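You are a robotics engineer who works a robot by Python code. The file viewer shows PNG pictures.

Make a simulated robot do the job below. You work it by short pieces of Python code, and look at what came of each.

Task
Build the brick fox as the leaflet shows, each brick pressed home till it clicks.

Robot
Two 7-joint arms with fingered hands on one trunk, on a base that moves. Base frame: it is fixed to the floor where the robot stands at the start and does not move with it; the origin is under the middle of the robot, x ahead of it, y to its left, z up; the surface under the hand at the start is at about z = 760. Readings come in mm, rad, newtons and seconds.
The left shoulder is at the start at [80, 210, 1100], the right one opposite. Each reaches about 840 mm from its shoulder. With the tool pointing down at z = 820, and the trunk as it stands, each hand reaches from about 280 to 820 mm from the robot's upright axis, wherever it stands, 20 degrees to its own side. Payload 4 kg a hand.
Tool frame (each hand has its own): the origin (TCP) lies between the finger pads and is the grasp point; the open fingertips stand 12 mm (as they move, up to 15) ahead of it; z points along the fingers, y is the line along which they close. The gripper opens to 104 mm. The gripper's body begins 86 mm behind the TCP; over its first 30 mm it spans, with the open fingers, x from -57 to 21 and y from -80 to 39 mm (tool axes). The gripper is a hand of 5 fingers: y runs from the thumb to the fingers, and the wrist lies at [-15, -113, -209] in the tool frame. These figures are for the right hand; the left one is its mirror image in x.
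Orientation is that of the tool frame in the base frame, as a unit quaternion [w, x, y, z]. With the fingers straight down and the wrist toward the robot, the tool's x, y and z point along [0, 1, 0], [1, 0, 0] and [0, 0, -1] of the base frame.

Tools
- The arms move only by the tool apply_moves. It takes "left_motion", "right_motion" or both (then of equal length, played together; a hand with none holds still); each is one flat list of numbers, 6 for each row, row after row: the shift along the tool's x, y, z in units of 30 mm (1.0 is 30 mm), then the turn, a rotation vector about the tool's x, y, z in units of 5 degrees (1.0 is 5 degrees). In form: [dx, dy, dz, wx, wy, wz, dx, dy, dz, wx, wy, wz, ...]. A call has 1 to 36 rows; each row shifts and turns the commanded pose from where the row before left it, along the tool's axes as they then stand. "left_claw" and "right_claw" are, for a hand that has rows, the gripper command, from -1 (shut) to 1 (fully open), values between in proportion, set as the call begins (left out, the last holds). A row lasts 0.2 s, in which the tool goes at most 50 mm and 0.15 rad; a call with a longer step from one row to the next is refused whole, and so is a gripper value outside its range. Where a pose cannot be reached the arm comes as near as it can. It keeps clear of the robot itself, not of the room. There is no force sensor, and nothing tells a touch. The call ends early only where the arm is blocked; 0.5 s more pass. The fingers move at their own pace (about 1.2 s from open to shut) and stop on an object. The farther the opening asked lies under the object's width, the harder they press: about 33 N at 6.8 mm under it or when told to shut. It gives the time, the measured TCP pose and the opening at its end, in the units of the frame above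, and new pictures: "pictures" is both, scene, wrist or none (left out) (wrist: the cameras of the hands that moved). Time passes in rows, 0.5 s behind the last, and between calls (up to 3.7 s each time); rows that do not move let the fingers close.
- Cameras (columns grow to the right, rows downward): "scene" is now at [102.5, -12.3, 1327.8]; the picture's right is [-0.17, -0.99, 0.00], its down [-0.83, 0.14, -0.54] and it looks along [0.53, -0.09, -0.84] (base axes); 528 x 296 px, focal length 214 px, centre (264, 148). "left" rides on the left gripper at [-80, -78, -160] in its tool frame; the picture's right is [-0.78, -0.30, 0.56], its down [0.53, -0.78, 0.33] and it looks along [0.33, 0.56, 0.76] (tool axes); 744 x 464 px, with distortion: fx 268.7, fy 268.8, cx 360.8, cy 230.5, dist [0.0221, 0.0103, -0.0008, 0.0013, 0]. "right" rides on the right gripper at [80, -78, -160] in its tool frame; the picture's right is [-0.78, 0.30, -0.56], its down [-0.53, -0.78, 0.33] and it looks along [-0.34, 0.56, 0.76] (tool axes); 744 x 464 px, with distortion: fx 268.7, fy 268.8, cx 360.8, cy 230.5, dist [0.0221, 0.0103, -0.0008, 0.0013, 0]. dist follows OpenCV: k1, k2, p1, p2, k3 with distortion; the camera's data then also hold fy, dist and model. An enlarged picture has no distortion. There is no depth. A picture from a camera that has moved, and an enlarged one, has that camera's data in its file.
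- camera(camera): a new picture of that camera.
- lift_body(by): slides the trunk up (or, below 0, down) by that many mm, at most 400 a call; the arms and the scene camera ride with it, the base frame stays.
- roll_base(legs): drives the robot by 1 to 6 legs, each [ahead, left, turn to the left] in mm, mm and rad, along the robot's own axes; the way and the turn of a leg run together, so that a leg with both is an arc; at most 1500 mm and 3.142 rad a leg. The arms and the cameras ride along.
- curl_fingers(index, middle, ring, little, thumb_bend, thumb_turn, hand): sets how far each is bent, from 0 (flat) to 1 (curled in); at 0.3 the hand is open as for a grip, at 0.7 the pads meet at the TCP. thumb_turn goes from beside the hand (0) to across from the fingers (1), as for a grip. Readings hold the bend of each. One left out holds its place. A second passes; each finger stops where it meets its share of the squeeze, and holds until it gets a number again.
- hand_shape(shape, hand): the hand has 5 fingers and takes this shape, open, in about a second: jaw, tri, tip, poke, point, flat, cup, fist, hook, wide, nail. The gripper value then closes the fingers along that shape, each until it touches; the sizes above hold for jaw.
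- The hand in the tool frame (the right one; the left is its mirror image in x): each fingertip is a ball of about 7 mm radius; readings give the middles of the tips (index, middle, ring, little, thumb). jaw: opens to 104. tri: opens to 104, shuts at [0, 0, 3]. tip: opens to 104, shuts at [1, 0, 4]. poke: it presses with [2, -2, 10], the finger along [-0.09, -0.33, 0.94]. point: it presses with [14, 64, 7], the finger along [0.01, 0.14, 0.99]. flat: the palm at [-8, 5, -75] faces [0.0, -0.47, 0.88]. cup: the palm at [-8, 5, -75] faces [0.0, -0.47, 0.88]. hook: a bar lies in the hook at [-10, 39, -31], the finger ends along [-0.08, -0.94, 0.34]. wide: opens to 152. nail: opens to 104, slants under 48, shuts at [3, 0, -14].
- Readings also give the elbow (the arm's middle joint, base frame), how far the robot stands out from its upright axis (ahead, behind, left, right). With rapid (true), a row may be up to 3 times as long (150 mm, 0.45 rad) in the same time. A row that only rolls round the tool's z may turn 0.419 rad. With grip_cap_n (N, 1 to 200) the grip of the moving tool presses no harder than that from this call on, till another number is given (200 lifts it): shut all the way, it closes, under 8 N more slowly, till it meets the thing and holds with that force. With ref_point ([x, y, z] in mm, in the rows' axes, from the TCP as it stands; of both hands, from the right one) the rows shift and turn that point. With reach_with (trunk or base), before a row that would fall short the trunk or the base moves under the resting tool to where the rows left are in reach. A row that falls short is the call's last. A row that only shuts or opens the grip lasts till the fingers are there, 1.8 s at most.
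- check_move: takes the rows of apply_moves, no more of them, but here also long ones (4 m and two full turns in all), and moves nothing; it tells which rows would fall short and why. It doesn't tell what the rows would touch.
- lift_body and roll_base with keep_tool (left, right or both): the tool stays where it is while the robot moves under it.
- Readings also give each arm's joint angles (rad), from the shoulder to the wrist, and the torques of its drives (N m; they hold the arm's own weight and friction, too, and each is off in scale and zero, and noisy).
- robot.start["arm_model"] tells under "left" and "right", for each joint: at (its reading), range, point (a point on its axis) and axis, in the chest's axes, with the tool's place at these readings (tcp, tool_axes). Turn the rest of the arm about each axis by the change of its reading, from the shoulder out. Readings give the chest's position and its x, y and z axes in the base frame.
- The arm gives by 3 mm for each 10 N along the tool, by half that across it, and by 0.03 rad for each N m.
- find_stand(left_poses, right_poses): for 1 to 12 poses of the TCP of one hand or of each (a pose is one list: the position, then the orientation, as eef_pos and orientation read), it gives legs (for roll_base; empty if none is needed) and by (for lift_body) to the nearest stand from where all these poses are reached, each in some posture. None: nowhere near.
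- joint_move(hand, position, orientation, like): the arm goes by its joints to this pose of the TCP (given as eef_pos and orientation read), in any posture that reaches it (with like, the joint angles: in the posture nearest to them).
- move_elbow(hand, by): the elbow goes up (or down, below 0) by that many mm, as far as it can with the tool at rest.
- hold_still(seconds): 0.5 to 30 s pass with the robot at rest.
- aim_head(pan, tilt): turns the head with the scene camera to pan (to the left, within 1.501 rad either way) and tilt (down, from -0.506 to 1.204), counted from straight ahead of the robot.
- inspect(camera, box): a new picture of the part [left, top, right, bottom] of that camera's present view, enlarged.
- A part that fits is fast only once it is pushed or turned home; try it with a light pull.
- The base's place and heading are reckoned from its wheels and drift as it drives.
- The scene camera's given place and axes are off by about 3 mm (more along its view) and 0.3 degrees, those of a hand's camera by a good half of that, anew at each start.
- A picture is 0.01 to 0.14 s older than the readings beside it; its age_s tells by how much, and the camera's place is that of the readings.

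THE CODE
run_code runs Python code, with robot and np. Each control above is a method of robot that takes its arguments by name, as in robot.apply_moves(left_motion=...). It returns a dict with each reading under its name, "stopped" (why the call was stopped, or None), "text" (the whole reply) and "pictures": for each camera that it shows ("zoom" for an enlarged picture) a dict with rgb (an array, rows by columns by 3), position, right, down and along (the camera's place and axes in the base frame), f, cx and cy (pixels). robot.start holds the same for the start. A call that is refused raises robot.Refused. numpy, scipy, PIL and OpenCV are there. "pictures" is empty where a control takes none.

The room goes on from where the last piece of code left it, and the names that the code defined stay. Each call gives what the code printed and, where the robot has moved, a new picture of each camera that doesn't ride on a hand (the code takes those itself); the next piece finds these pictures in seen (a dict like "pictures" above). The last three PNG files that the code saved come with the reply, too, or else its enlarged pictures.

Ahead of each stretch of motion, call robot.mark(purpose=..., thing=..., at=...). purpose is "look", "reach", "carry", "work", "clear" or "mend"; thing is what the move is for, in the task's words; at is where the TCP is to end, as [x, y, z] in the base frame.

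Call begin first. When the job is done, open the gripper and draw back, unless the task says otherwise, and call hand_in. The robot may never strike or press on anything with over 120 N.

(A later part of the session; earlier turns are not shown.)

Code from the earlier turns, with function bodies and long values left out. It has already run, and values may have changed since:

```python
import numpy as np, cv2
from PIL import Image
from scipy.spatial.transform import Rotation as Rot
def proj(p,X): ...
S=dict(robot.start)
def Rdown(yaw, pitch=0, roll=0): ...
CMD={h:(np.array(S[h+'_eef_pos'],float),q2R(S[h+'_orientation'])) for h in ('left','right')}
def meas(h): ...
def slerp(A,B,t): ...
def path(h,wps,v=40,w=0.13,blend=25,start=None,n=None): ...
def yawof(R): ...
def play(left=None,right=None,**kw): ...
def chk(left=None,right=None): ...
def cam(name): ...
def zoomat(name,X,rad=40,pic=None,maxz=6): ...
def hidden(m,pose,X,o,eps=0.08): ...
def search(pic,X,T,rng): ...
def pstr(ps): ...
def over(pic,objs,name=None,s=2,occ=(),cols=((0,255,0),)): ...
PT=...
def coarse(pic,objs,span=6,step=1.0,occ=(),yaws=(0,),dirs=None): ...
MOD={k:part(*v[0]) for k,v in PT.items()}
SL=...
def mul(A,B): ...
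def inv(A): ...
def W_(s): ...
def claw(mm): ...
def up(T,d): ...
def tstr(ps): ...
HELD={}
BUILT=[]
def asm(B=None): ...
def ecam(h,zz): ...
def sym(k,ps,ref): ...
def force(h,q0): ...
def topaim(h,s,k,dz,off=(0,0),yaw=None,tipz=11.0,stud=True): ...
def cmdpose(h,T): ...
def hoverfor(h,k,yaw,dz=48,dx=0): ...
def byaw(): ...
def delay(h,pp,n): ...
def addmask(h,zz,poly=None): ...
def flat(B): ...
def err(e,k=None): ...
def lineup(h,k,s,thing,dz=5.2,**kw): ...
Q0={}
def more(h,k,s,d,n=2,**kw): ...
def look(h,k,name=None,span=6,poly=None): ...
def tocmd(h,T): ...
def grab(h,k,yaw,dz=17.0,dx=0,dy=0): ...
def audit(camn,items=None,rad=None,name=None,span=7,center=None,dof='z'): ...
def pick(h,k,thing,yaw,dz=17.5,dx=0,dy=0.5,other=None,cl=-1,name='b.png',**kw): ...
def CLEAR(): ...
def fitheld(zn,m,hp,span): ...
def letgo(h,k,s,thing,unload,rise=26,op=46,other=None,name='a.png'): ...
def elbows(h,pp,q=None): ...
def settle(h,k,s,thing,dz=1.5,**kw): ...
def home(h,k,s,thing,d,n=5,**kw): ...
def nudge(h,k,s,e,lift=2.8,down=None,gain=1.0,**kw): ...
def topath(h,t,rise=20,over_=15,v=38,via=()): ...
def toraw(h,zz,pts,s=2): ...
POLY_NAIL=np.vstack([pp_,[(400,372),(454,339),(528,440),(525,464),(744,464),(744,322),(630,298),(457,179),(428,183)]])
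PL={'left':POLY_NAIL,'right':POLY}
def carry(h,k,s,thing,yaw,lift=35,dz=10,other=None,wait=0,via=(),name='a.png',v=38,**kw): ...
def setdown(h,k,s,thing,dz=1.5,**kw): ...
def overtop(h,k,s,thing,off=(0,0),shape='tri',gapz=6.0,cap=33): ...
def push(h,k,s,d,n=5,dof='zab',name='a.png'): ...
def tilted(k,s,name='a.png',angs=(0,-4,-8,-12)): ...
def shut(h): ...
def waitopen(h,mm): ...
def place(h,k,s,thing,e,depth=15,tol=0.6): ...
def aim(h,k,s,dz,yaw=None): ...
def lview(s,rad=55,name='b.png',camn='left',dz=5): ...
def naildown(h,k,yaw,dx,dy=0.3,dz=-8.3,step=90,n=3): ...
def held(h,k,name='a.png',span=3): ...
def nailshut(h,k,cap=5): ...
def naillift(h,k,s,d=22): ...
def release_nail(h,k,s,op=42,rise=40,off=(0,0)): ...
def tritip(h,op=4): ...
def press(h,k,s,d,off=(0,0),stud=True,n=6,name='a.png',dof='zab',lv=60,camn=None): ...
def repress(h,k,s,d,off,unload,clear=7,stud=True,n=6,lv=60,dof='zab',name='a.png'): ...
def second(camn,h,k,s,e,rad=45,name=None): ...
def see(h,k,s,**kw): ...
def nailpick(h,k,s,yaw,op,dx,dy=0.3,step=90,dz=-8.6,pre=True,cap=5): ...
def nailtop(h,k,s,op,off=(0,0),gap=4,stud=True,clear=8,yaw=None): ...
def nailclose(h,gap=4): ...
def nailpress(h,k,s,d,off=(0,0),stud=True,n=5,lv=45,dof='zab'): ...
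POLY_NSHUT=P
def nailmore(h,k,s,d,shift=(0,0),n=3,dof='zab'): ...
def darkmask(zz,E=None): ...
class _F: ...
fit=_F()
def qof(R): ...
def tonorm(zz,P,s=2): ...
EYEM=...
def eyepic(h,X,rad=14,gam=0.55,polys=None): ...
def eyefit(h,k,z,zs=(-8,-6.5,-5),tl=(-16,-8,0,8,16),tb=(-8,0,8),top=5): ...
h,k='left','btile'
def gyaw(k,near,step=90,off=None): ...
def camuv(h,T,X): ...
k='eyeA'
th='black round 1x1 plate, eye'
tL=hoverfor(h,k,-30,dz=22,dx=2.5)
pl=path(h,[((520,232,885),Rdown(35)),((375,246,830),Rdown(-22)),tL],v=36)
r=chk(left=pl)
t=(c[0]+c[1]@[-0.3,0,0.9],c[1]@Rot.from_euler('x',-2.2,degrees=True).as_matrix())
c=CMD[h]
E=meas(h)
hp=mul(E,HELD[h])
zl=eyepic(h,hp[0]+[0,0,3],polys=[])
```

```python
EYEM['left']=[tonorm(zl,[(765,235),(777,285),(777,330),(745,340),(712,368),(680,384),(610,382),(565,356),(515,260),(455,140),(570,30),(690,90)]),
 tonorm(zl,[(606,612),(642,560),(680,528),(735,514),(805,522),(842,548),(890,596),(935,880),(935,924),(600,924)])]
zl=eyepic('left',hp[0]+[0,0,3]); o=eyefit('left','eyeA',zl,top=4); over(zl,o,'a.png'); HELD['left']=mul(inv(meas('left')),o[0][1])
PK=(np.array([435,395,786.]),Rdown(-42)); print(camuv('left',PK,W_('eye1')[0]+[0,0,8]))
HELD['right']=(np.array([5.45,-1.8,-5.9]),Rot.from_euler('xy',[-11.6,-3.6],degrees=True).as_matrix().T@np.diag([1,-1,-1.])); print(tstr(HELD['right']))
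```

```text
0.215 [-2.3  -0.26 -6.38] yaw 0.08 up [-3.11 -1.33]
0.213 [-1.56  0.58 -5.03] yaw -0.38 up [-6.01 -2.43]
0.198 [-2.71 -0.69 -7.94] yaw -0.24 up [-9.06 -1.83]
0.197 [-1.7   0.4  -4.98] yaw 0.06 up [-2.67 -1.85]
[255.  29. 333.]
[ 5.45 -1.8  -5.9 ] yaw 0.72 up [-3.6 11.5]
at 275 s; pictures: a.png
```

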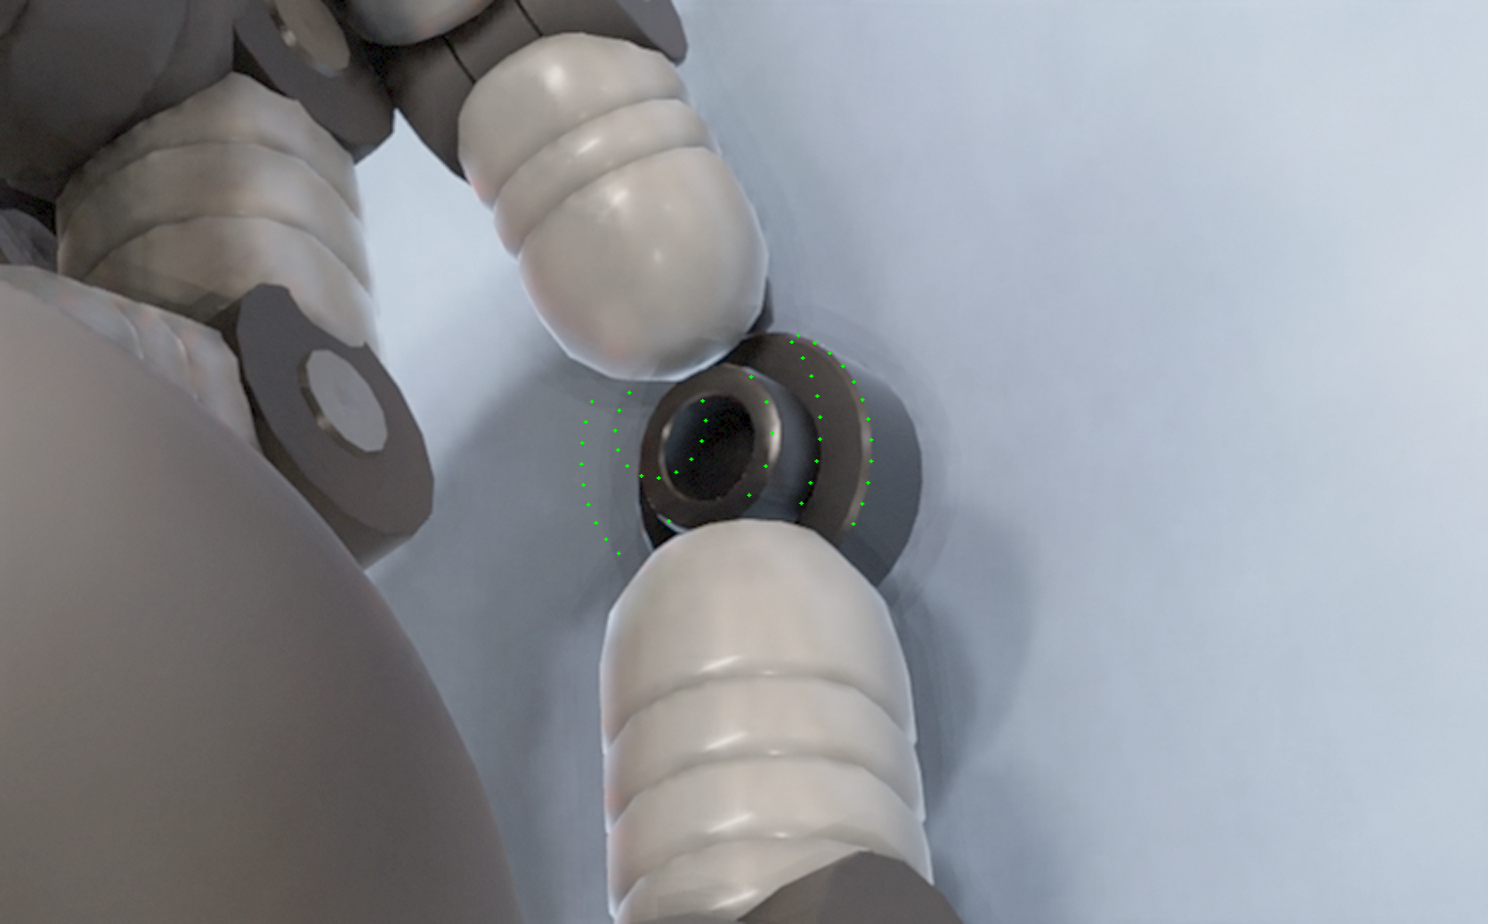

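```python
def upR(a,b): 
    u=np.array([np.radians(a),np.radians(b),0.]); u[2]=-np.sqrt(1-u@u); x=np.array([1.,0,0]); x=x-u*(u@x); x/=np.linalg.norm(x); return np.c_[x,np.cross(u,x),u]
HELD['left']=(np.array([-5.2,-1.8,-6.5]),upR(0,-2))
o=eyefit('left','eyeA',zl,top=6); over(zl,o,'a.png'); HELD['left']=mul(inv(meas('left')),o[0][1])
HELD['right']=(np.array([5.45,-1.8,-5.9]),upR(-3.6,-11.5)); print(tstr(HELD['right']))
PK=(np.array([425,385,786.]),Rdown(-48)); print(camuv('left',PK,W_('eye1')[0]+[0,0,8]))
pl=path('left',[((385,300,800),Rdown(-36)),PK],v=30)
t=aim('right','eyeB','eye1',12,yaw=-75); print(t[0],yawof(t[1]),np.round(t[1][:,2],2))
c=CMD['right']; pr=path('right',[(c[0]+[0,10,50],c[1]),((605,90,890),slerp(c[1],t[1],0.6)),(t[0]+[0,0,16],t[1]),t],v=32,blend=14); r=chk(left=pl,right=pr); el,q=elbows('right',pr); print(np.round(el[::3]).tolist(),np.round(q,2))
```

```text
0.424 [-4.42 -3.14 -5.27] yaw -0.05 up [0.77 4.  ]
0.423 [-4.82 -3.71 -6.42] yaw 0.12 up [-0.7   5.12]
0.422 [-4.81 -3.76 -6.35] yaw 0.01 up [-0.57  5.71]
0.408 [-5.48 -4.07 -8.44] yaw 0.68 up [-3.95 -0.21]
0.390 [-4.32 -3.29 -5.12] yaw 0.00 up [-0.18  6.74]
0.387 [-4.2  -3.13 -5.04] yaw 0.24 up [-1.3   5.99]
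[ 5.45 -1.8  -5.9 ] yaw -0.73 up [ -3.6 -11.5]
[229.  60. 343.]
[597.35 217.14 869.94] -74.90586348115453 [-0.12  0.18 -0.98]
every row is in reach
left fingertips at the last pose, as now bent (base frame): [[430.0, 375.0, 799.0], [430.0, 393.0, 843.0], [440.0, 407.0, 849.0], [449.0, 414.0, 855.0], [414.0, 394.0, 801.0]]
right fingertips at the last pose, as now bent (base frame): [[605.0, 206.0, 881.0], [594.0, 210.0, 923.0], [578.0, 205.0, 933.0], [568.0, 202.0, 939.0], [598.0, 229.0, 887.0]]
[[424.0, 41.0, 1250.0], [369.0, 63.0, 1309.0], [303.0, 130.0, 1293.0], [287.0, 159.0, 1256.0], [320.0, 163.0, 1204.0]] [-0.68  1.74  2.29  0.71  0.47  1.45 -1.28]
at 275 s; pictures: scene, a.png
```

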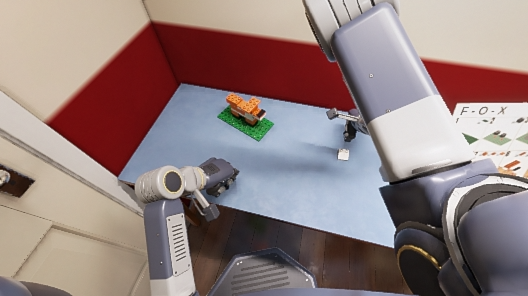

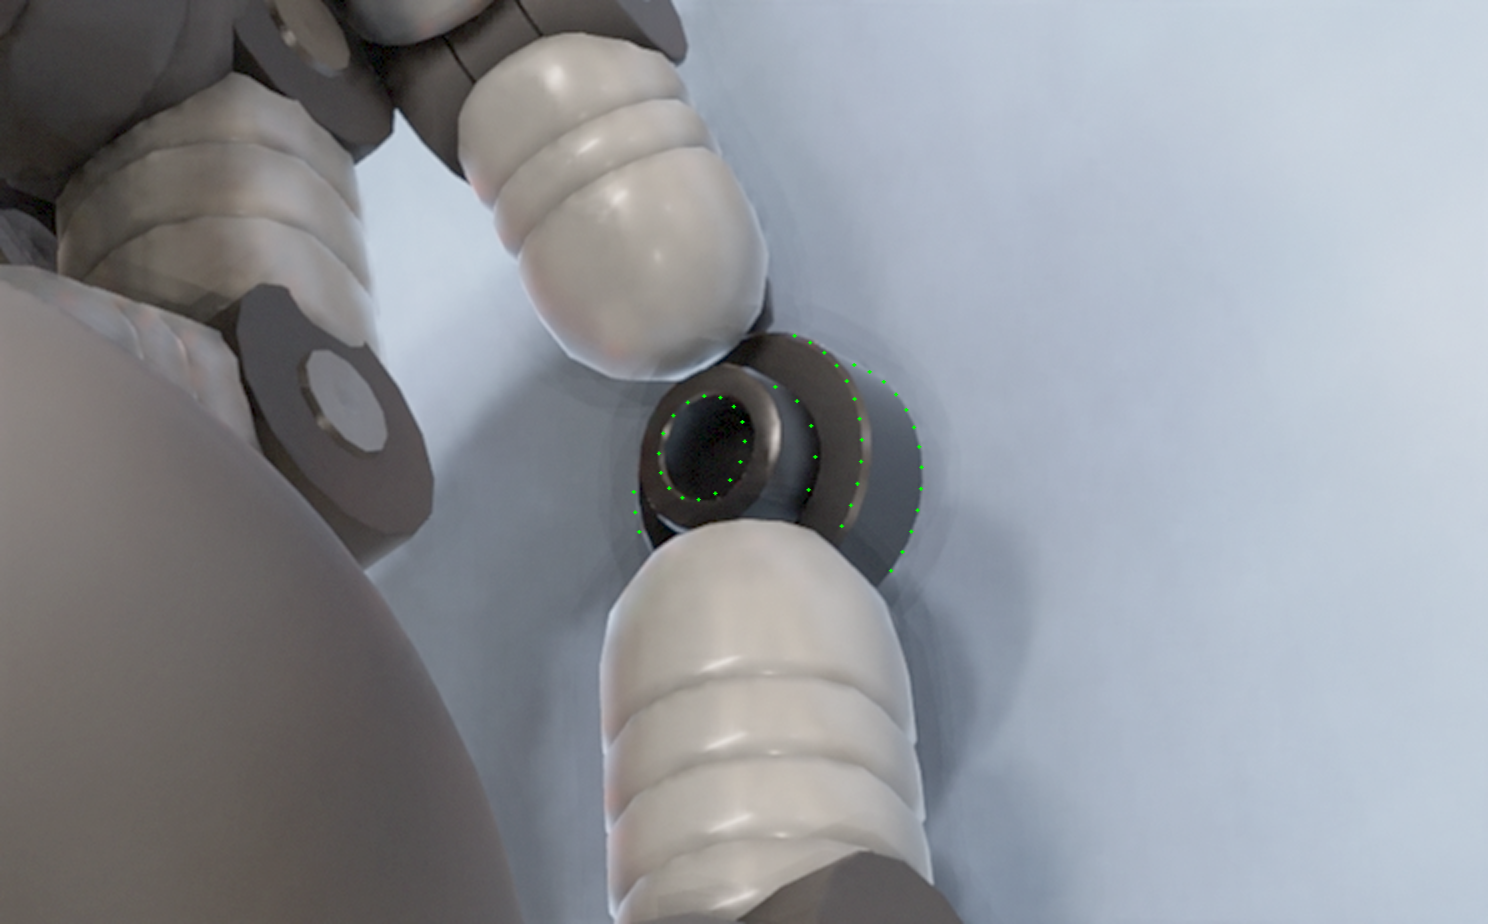

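```python
robot.mark(purpose='carry',thing=th,at=[float(x) for x in t[0]])
play(left=pl,right=pr); print(S['right_joint angles'],S['right_fingertips'])
h,k='right','eyeB'; hp=mul(meas(h),HELD[h]); z=eyepic(h,hp[0]+[0,0,0]); Image.fromarray(cv2.resize(z['rgb'],None,fx=2,fy=2,interpolation=cv2.INTER_CUBIC)).save('a.png')
lview('eye1',30,'b.png','left',dz=8); lview('eye1',30,'c.png','scene',dz=8);
```

```text
left t 281.3 pos [426.4 386.8 784.1] yaw -47.8 meas-cmd [ 1.4  1.8 -1.9] [-0.07 -0.15  0.2 ] gap 9.7 elbow [74.6, 469.1, 891.1] stopped None
right t 281.3 pos [596.9 217.7 870.5] yaw -75.0 meas-cmd [-0.45  0.56  0.56] [ 0.23 -0.11 -0.13] gap 9.5 elbow [288.5, 181.4, 1098.8] stopped None
[-0.78, 1.452, 1.44, 0.742, -1.826, -1.677, 1.656] [[4.1, 10.9, -13.0], [-8.1, -2.8, -53.9], [-24.9, -5.5, -62.5], [-35.6, -7.3, -67.6], [3.0, -13.9, -15.8]]
at 281 s; pictures: scene, a.png, b.png, c.png
```

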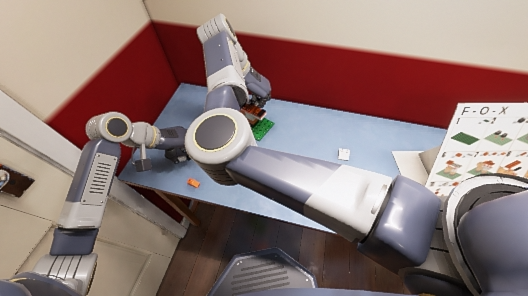

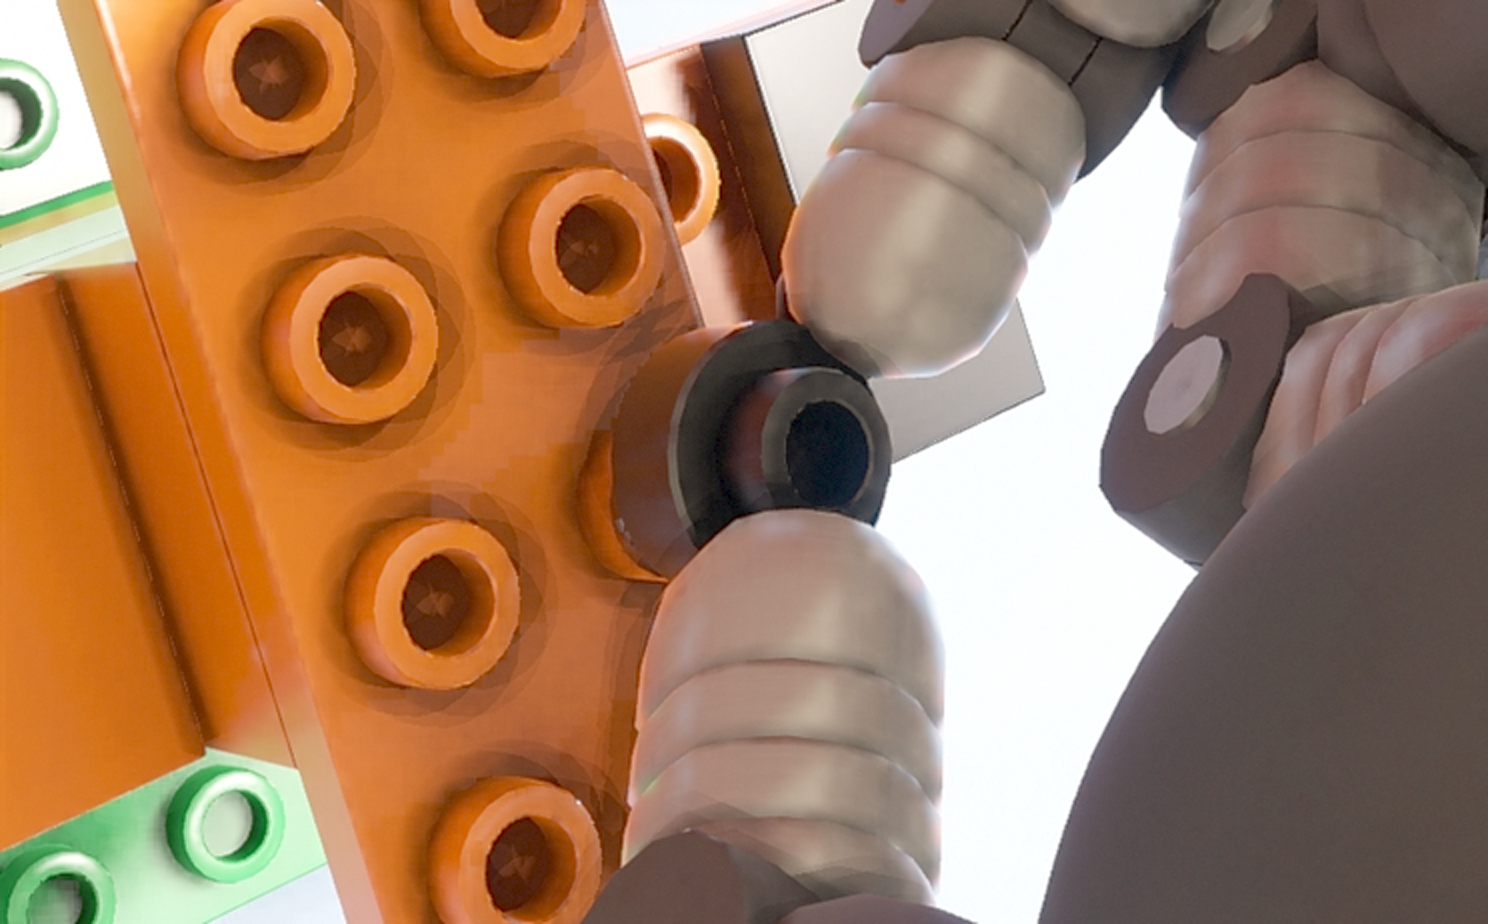

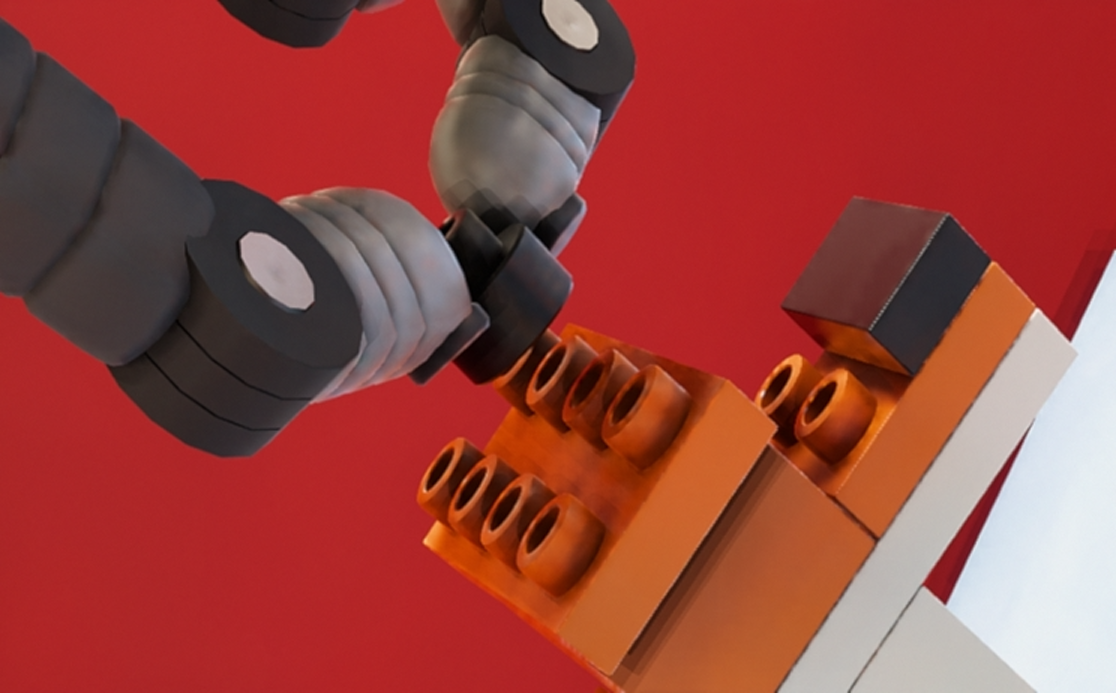

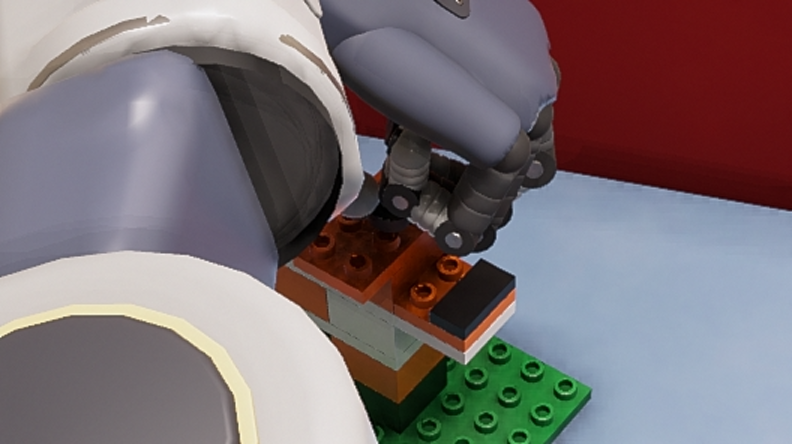

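```python
def clean(z): return {a:b for a,b in z.items() if a in('rgb','position','right','down','along','f','cx','cy')}
def reg(camn,X,h,rad=55,span=5,poly=None,occ=()):
    """pose of the fox as this hand camera sees it"""
    pp=ecam(camn,cam(camn)); zw=ecam(camn,zoomat(camn,X-[0,0,22],rad,pp)); zn=ecam(camn,zoomat(camn,X,16,pp))
    if camn==h: addmask(h,zw,poly if poly is not None else PL[h]); addmask(h,zn,poly if poly is not None else PL[h])
    B=flat(PT['base'][1]); A=asm((np.r_[B[0][:2],761.0],B[1])); A=coarse(zw,A,span,0.5,yaws=(-1,0,1),occ=occ)
    A=fit([zw],A,'xyzt',rngs=(5,4,3),verbose=False,pivot=X,occ=occ); A=fit([zw],A,'xyzabt',rngs=(3,2),verbose=False,pivot=X,occ=occ); A=fit([zn,zw],A,'xyzabt',rngs=(4,3,2,2),verbose=False,pivot=X,occ=occ)
    print(camn,'base',pstr(A[0][1]),'%.2f'%fit.score); return A[0][1],zn,zw
def inframe(z,B,gam=0.6):
    q=clean(z); q['position']=B[1].T@(np.array(z['position'])-B[0])
    for a in('right','down','along'): q[a]=B[1].T@np.array(z[a])
    q['rgb']=(255*(z['rgb']/255.)**gam).astype(np.uint8); return q
def balls(h,E):
    f=np.array(S[h+'_fingertips']); out=[]
    for c,sg,d in ((f[0],1,np.array([0,0.8,-0.6])),(f[4],-1,np.array([0,-0.93,-0.36]))):
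        out+=[(c+d*t,8.0) for t in (0,4,8,12,16,22)]+[(c+[x,-sg*1.5,5.5],3.6) for x in(-3,0,3)]+[(c+[x,sg*2.5,6.5],3.6) for x in(-3,0,3)]
    return [(E[0]+E[1]@c,r) for c,r in out]
def eyepts(ps,o):
    p,R=ps; v=R.T@(o-p); a0=np.arctan2(v[1],v[0]); P=[];T=[];W=[]
    def circ(z,r,w,lo=-np.pi,hi=np.pi,n=48):
        for t in a0+np.linspace(lo,hi,int(n*(hi-lo)/2/np.pi),endpoint=False): P.append([r*np.cos(t),r*np.sin(t),z]);T.append([-np.sin(t),np.cos(t),0]);W.append(w)
    circ(0.2,7.7,1,-1.5,1.55,56); circ(6.35,7.7,1,n=56); circ(10.6,2.95,0.7,n=24); circ(10.5,4.65,0.6,n=32); circ(6.4,4.7,0.3,-1.4,1.45,24)
    for sg in(-1,1):
        t=a0+sg*np.pi/2
        for r,zs in((7.75,np.arange(1,5.8,0.7)),(4.7,np.arange(7.2,10,0.7))):
            for z in zs: P.append([r*np.cos(t),r*np.sin(t),z]);T.append([0,0,1]);W.append(1)
    return np.array(P),np.array(T),np.array(W)
def blocked(X,o,bl):
    d=X-o; L=np.linalg.norm(d,axis=1); d=d/L[:,None]; b=np.zeros(len(X),bool)
    for c,r in bl:
        s=np.minimum(d@(c-o),L); b|=np.linalg.norm(o+d*s[:,None]-c,axis=1)<r
    return b
def eye2fit(views,ps,bl,occ=(),rngs=(7,5,4,3,2,2),dof=(0,1,2,3,4)):
    m=MOD['eyeA']; x=np.zeros(5); piv=ps[0]+ps[1]@[0,0,4]
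    def mv(x): Q=Rot.from_rotvec(np.radians([x[3],x[4],0])).as_matrix(); return (piv+x[:3]+Q@(ps[0]-piv),Q@ps[1])
    for rng in rngs:
        cur=mv(x); D=[]
        for z in views:
            o=np.array(z['position']); P,T,W=eyepts(cur,o); X=cur[0]+P@cur[1].T
            ok=~hidden(m,cur,X+0.25*(o-X)/np.linalg.norm(o-X,axis=1)[:,None]+0.15*((P*[1,1,0])/np.maximum(1,np.hypot(P[:,0],P[:,1]))[:,None])@cur[1].T,o)&~blocked(X,o,bl)
            for mm,pq in occ: ok&=~hidden(mm,pq,X,o)
            if ok.sum()<4: continue
            q,n,w=search(z,X[ok],T[ok]@cur[1].T,rng); D.append((z,P[ok],q,n,w*W[ok]))
        def res(x):
            p,R=mv(x); return np.concatenate([((proj(z,p+P@R.T)-q)*n).sum(1) for z,P,q,n,w in D])
        W=np.concatenate([d[4] for d in D]); ii=list(dof)
        for it in range(5):
            r=res(x); J=np.stack([(res(x+1e-3*e)-r)/1e-3 for e in np.eye(5)[ii]],1); w=W/(1+(r/max(0.7,rng*0.3))**2); pw=np.array([.1,.1,.1,.02,.02])[ii]
            x[ii]-=np.linalg.solve(J.T@(J*w[:,None])+np.diag(pw),J.T@(w*r)+pw*x[ii])
    r=res(x); eye2fit.D=D; return (W/(1+(r/0.7)**2)).sum()/len(r),mv(x)
def eyesee(h,k,s,held=True,name='a.png',other=True,guess=None,dof=(0,1,2,3,4),starts=None):
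    E=meas(h); X=W_(s)[0]+[0,0,6]; g=mul(E,HELD[h]) if held else W_(s); occ=[(MOD[k],g)] if (k,s) not in BUILT else []
    B,zn,zw=reg(h,X,h,poly=POLY_NSHUT,occ=occ); PT['base'][1]=B; views=[inframe(zn,B)]
    if other:
        o_='left' if h=='right' else 'right'
        if other=='scene':
            pp=cam('scene'); z2=zoomat('scene',X,40,pp); A=coarse(z2,asm(flat(B)),7,0.5,occ=occ); A=fit(z2,A,'xyzt',rngs=(4,3,2,2),verbose=False,pivot=X,occ=occ); print('scene %.2f'%fit.score); views.append(inframe(z2,A[0][1]))
        else: B2,zn2,zw2=reg(o_,X,h,occ=occ); views.append(inframe(zn2,B2))
    El=mul(inv(B),E); bl=balls(h,El); g=mul(inv(B),g) if guess is None else guess; occ=[(MOD[kk],SL[ss]) for kk,ss in BUILT if ss!=s and ss.startswith(('eye','ear'))]
    ray=g[0]-views[0]['position']; ray/=np.linalg.norm(ray); res=[]
    for d in starts or ([ray*t for t in(-1.5,0,1.5,3)]+[np.array(v) for v in((1,0,0),(-1,0,0),(0,1,0),(0,-1,0))] if held else [np.array([0,0,t]) for t in(0,1.5,3,4.2)]):
        res.append(eye2fit(views,(g[0]+d,g[1]),bl,occ,dof=dof))
    res.sort(key=lambda x:-x[0])
    for s_,p in res[:3]: print('  %.2f'%s_,np.round(p[0]-SL[s][0],2),'up',np.round(np.degrees(p[1][:2,2]),1))
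    sc_,ps=eye2fit(views,res[0][1],bl,occ,rngs=(2,2),dof=dof); see.hs=sc_; see.bs=1; ims=[]
    for z,P,q,n,w in eye2fit.D:
        c=proj(z,ps[0]+[0,0,3])[0]; hw=int(19*z['f']/np.linalg.norm(ps[0]-z['position'])); sc=800/(2*hw)
        M=np.array([[sc,0,400-sc*(c[0]-0.5)],[0,sc,400-sc*(c[1]-0.5)]]); im=cv2.warpAffine(z['rgb'],M,(800,800),flags=cv2.INTER_CUBIC)
        for u,v in (proj(z,ps[0]+P@ps[1].T)-c)*sc+400: cv2.circle(im,(int(u*16),int(v*16)),24,(0,255,0),-1,cv2.LINE_AA,4)
        for u,v in (proj(z,SL[s][0]+MOD[k]['P'][:40])-c)*sc+400: cv2.circle(im,(int(u*16),int(v*16)),18,(0,255,255),-1,cv2.LINE_AA,4)
        ims.append(im)
    Image.fromarray(np.hstack(ims)).save(name); e=mul(inv(SL[s]),sym(k,ps,SL[s]))
    if held: HELD[h]=mul(inv(El),ps); print('in tool',tstr(HELD[h]))
    print(k,'rel. to slot',pstr(e),'%.2f'%sc_); eyesee.views=views; return e
e=eyesee('right','eyeB','eye1')
```

```text
right base [624.46 254.2  761.25] yaw -115.33 up [ 0.17 -0.15] 0.47
left base [624.2  253.85 761.09] yaw -115.44 up [ 0.06 -0.27] 0.47
  0.41 [-0.03  2.64 10.67] up [5.7 1.5]
  0.34 [-1.11  2.95 12.29] up [6.  1.5]
  0.31 [ 0.2   2.67 11.06] up [3.2 1.8]
in tool [ 6.11 -1.51 -3.95] yaw -1.11 up [-6.1  -6.31]
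eyeB rel. to slot [-0.03  2.64 10.67] yaw -0.15 up [5.72 1.46] 0.41
at 281 s; pictures: a.png
```

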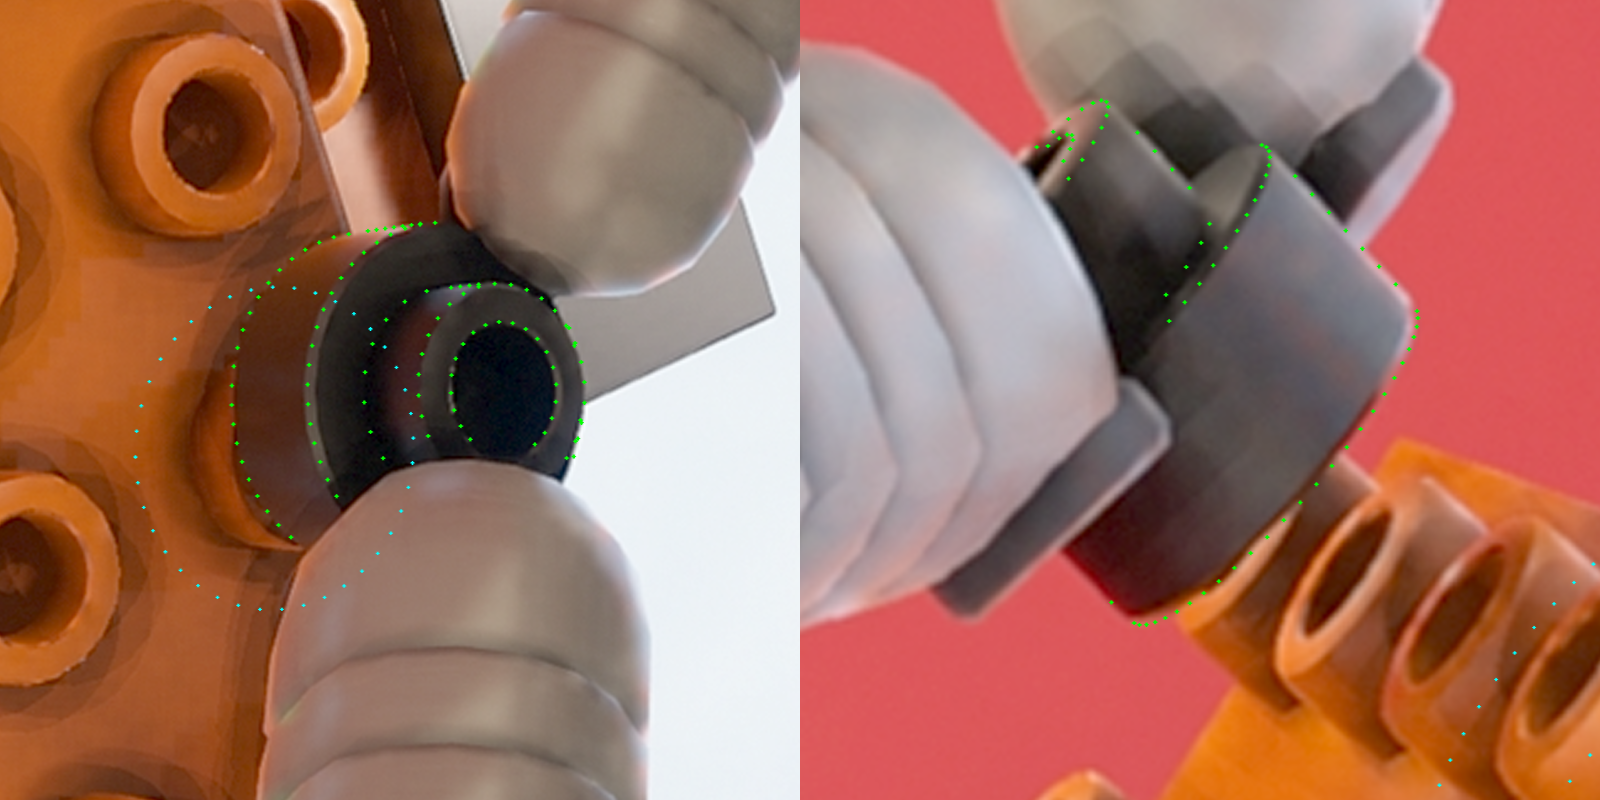

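```python
def eyemove(h,k,s,dz,n=2,**kw):
    t=aim(h,k,s,dz); robot.mark(purpose='carry',thing=th,at=[float(x) for x in t[0]]); play(**{h:path(h,[t],n=n)}); return eyesee(h,k,s,**kw)
OFF=np.zeros(3); e=eyemove(h,k,'eye1',5.6)
```

```text
right t 282.2 pos [595.3 219.1 866.9] yaw -75.5 meas-cmd [0.43 1.2  1.64] [-0.08  0.14 -0.05] gap 9.5 elbow [308.7, 174.9, 1091.3] stopped None
right base [625.5  254.86 762.01] yaw -115.40 up [ 0.26 -0.07] 0.44
left base [624.13 253.76 761.  ] yaw -115.44 up [ 0.07 -0.26] 0.46
  0.47 [ 0.25 -0.19  6.03] up [-1.8  0.6]
  0.42 [ 0.03 -0.14  5.96] up [0.3 0.2]
  0.42 [ 0.02 -0.14  5.97] up [0.3 0.1]
in tool [ 6.07 -1.57 -4.19] yaw -0.94 up [-4.63 -7.24]
eyeB rel. to slot [ 0.26 -0.2   6.04] yaw 0.02 up [-1.94  0.59] 0.46
at 282 s; pictures: scene, a.png
```

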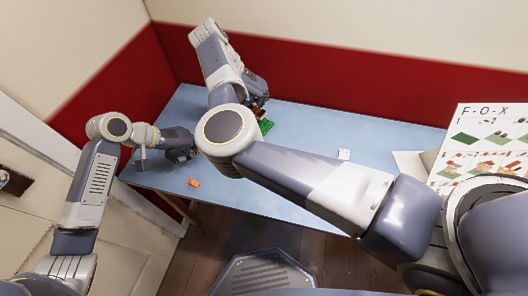

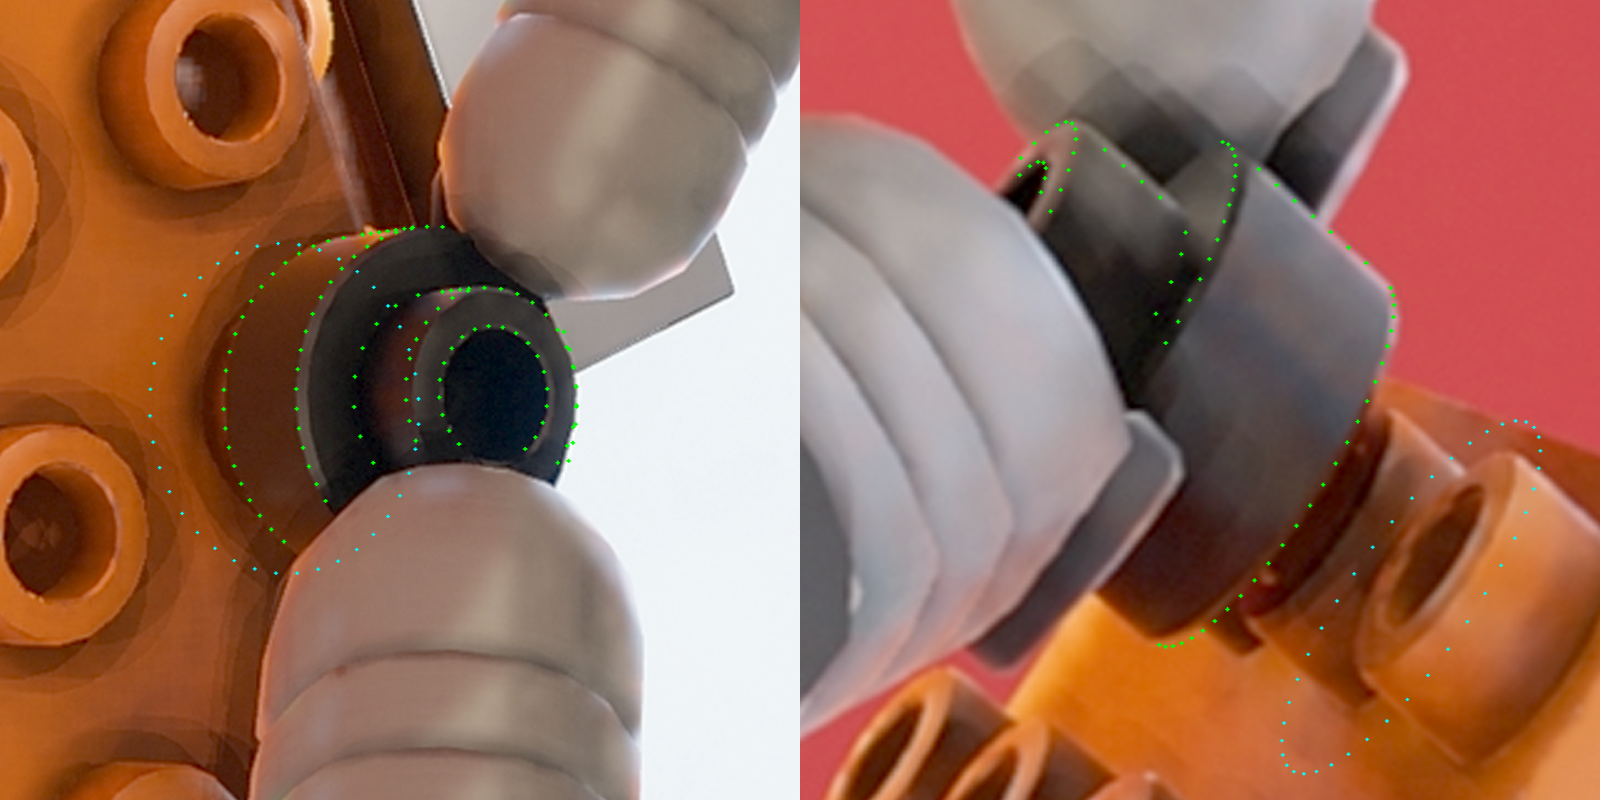

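```python
def eyedown(h,k,s,e,z,**kw):
    c=CMD[h]; d=PT['base'][1][1]@[-e[0][0]*0.7,-e[0][1]*0.7,z-e[0][2]]; t=(c[0]+d,c[1]); Q0[h]=np.array(S[h+'_joint torques']); robot.mark(purpose='work',thing=th,at=[float(x) for x in t[0]])
    play(**{h:[up(t,-d[2]*0.7),up(t,-d[2]*0.3),t]}); print('force',force(h,Q0[h]),S[h+'_fingertips'][0],S[h+'_fingertips'][4]); return eyesee(h,k,s,**kw)
e=eyedown(h,k,'eye1',e,0.8)
```

```text
right t 283.0 pos [595.2 218.4 861.7] yaw -75.5 meas-cmd [0.15 0.39 1.68] [ 0.18 -0.05 -0.08] gap 9.8 elbow [310.0, 175.1, 1092.5] stopped None
force (array([-0.12,  0.07,  3.15]), np.float64(3.1)) [5.0, 11.3, -14.2] [3.0, -13.9, -15.8]
right base [625.49 254.21 760.36] yaw -115.52 up [ 0.14 -0.21] 0.43
left base [624.19 253.94 760.91] yaw -115.52 up [ 0.09 -0.27] 0.46
  0.45 [ 0.2  -0.02  3.01] up [-2.7 -0. ]
  0.44 [0.17 0.05 2.9 ] up [-1.8 -1.1]
  0.44 [0.17 0.05 2.91] up [-1.8 -1.1]
in tool [ 5.96 -1.45 -4.57] yaw -0.86 up [-4.28 -8.47]
eyeB rel. to slot [ 0.22 -0.03  3.03] yaw 0.00 up [-2.97  0.02] 0.45
at 283 s; pictures: scene, a.png
```

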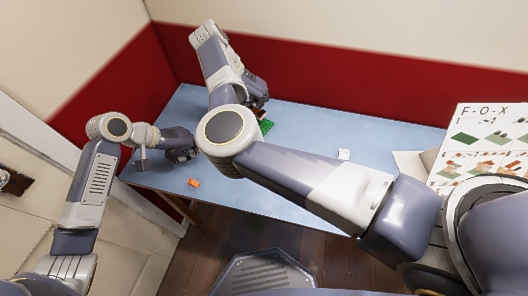

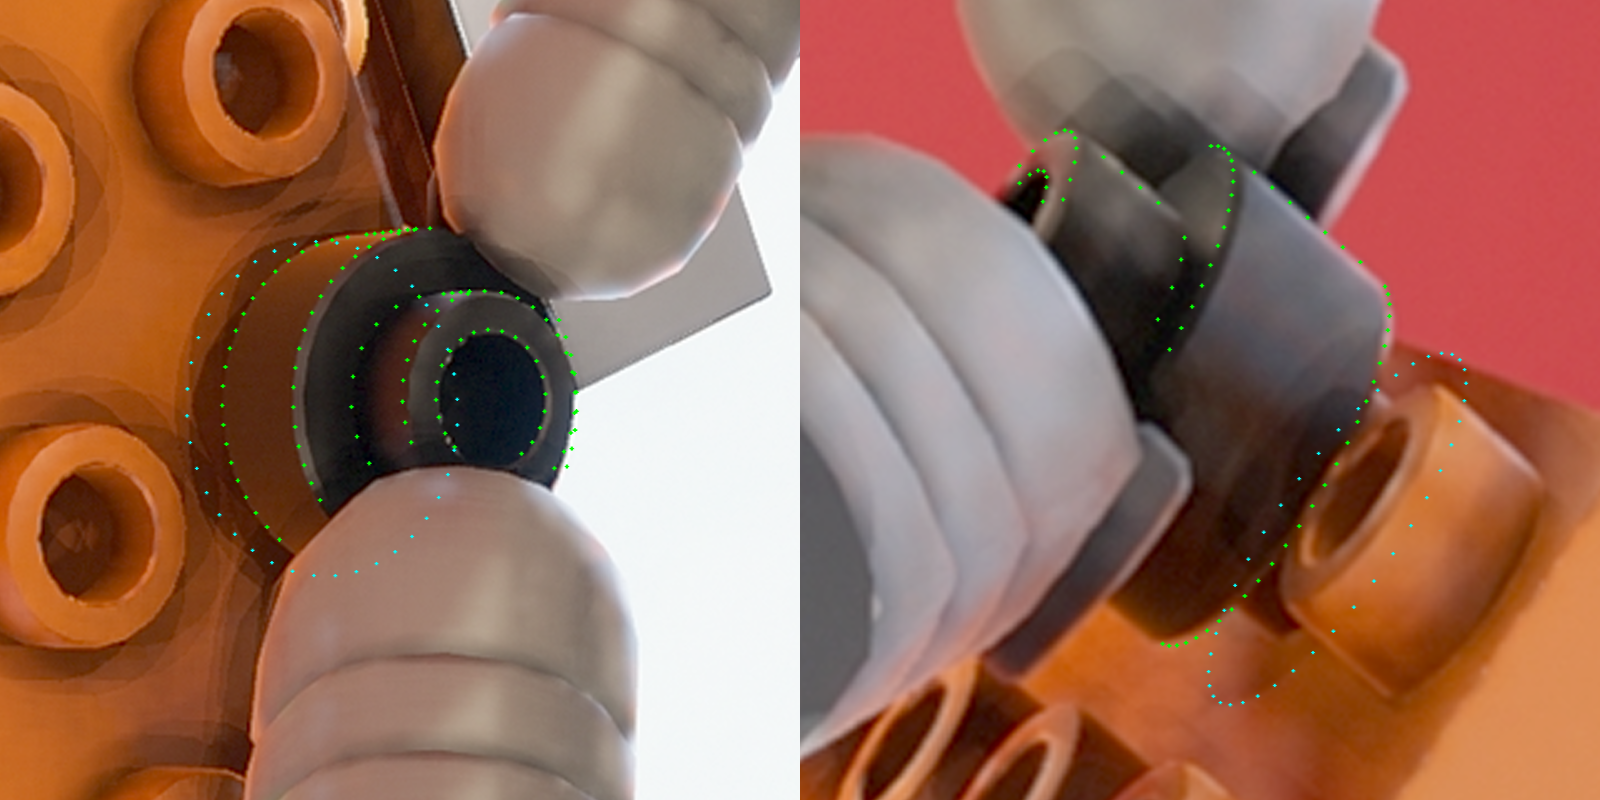

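```python
play(right=path(h,[up(CMD[h],-3.5)],n=3)); print('force',force(h,Q0[h]),S[h+'_fingertips'][0],S[h+'_fingertips'][4])
e=eyesee(h,k,'eye1',held=False)
```

```text
right t 283.9 pos [595.2 219.  860.2] yaw -75.5 meas-cmd [0.15 0.99 3.68] [ 0.07 -0.19 -0.09] gap 10.6 elbow [310.2, 176.0, 1089.9] stopped None
force (array([-0.04,  0.57,  4.81]), np.float64(4.6)) [2.8, 11.1, -13.4] [3.0, -13.9, -15.8]
right base [625.43 254.82 761.55] yaw -115.57 up [ 0.08 -0.1 ] 0.44
left base [623.3  254.77 760.15] yaw -115.50 up [ 0.14 -0.26] 0.45
  0.29 [ 0.12 -0.07  0.49] up [-0.4  3.1]
  0.23 [-0.31  0.03  1.21] up [6.1 1.9]
  0.19 [-0.25  0.39 -0.66] up [6.3 1.6]
eyeB rel. to slot [ 0.15 -0.07  0.49] yaw 0.04 up [-0.74  3.22] 0.30
at 284 s; pictures: scene, a.png
```

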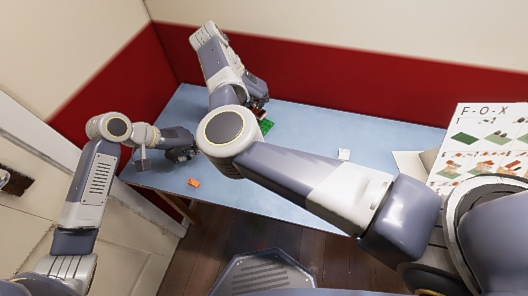

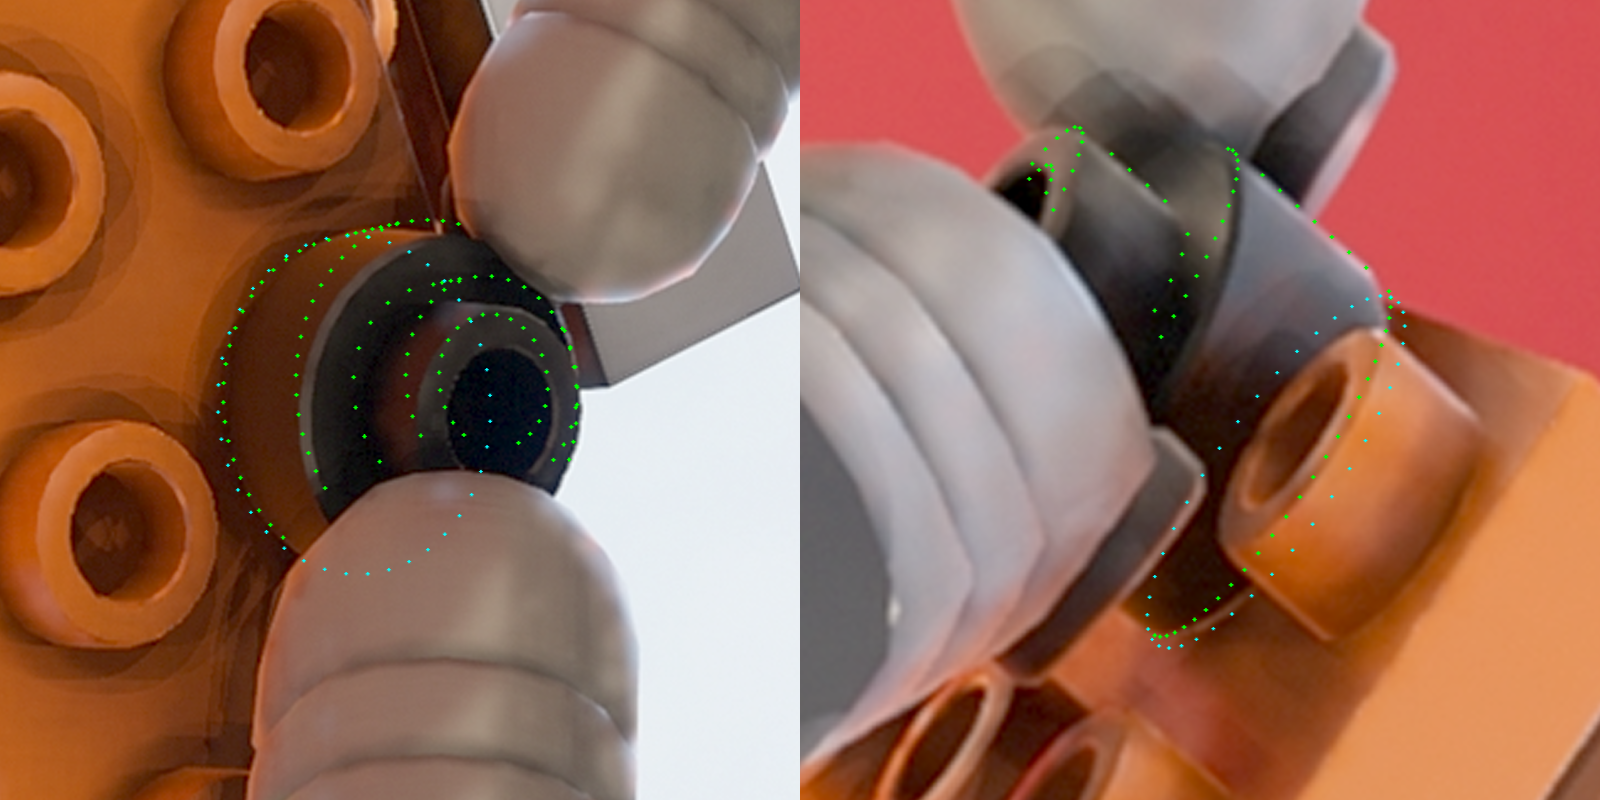

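```python
def eyetop(h,k,s,op=23,clear=7):
    c=CMD[h]; yaw=yawof(meas(h)[1]); px=-3.2 if h=='left' else 3.2
    t=topaim(h,s,k,clear,(0,0),yaw=yaw,tipz=-7); t=(t[0]-Rdown(yaw)@[px,0,0]+[0,0,min(4,max(0,meas(h)[0][2]-c[0][2]-0.5))],t[1])
    robot.mark(purpose='work',thing=th,at=[float(x) for x in up(t,-clear)[0]])
    play(**{h:[up(c,3),up(c,4)]+path(h,[(np.r_[c[0][:2],t[0][2]-4],c[1]),t],start=up(c,4),n=4,blend=4),h+'_claw':claw(op)},grip_cap_n=200); print(S[h+'_fingertips'][0],S[h+'_fingertips'][4])
def eyestate(h,k,s,other=True,**kw):
    best=None
    for a,b in((0,0),):
        e=eyesee(h,k,s,held=False,other=other,**kw)
    return e
eyetop(h,k,'eye1'); e=eyesee(h,k,'eye1',held=False)
```

```text
right t 285.5 pos [597.1 220.1 874.8] yaw -75.8 meas-cmd [-0.77 -0.11  0.77] [ 0.18 -0.07 -0.33] gap 23.8 elbow [288.1, 184.9, 1086.3] stopped None
[2.5, 19.4, -14.0] [2.8, -19.9, -14.9]
right base [624.89 253.8  760.78] yaw -115.58 up [ 0.05 -0.03] 0.43
left base [623.19 254.64 760.19] yaw -115.60 up [ 0.02 -0.25] 0.48
  0.39 [0.16 0.24 0.88] up [-3.4 -4.9]
  0.29 [-0.55  0.33  1.85] up [-2.5 -5.5]
  0.19 [-1.74  0.44  2.86] up [ 5.  -1.5]
eyeB rel. to slot [0.16 0.19 0.91] yaw -0.30 up [-3.75 -4.57] 0.40
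at 285 s; pictures: scene, a.png
```

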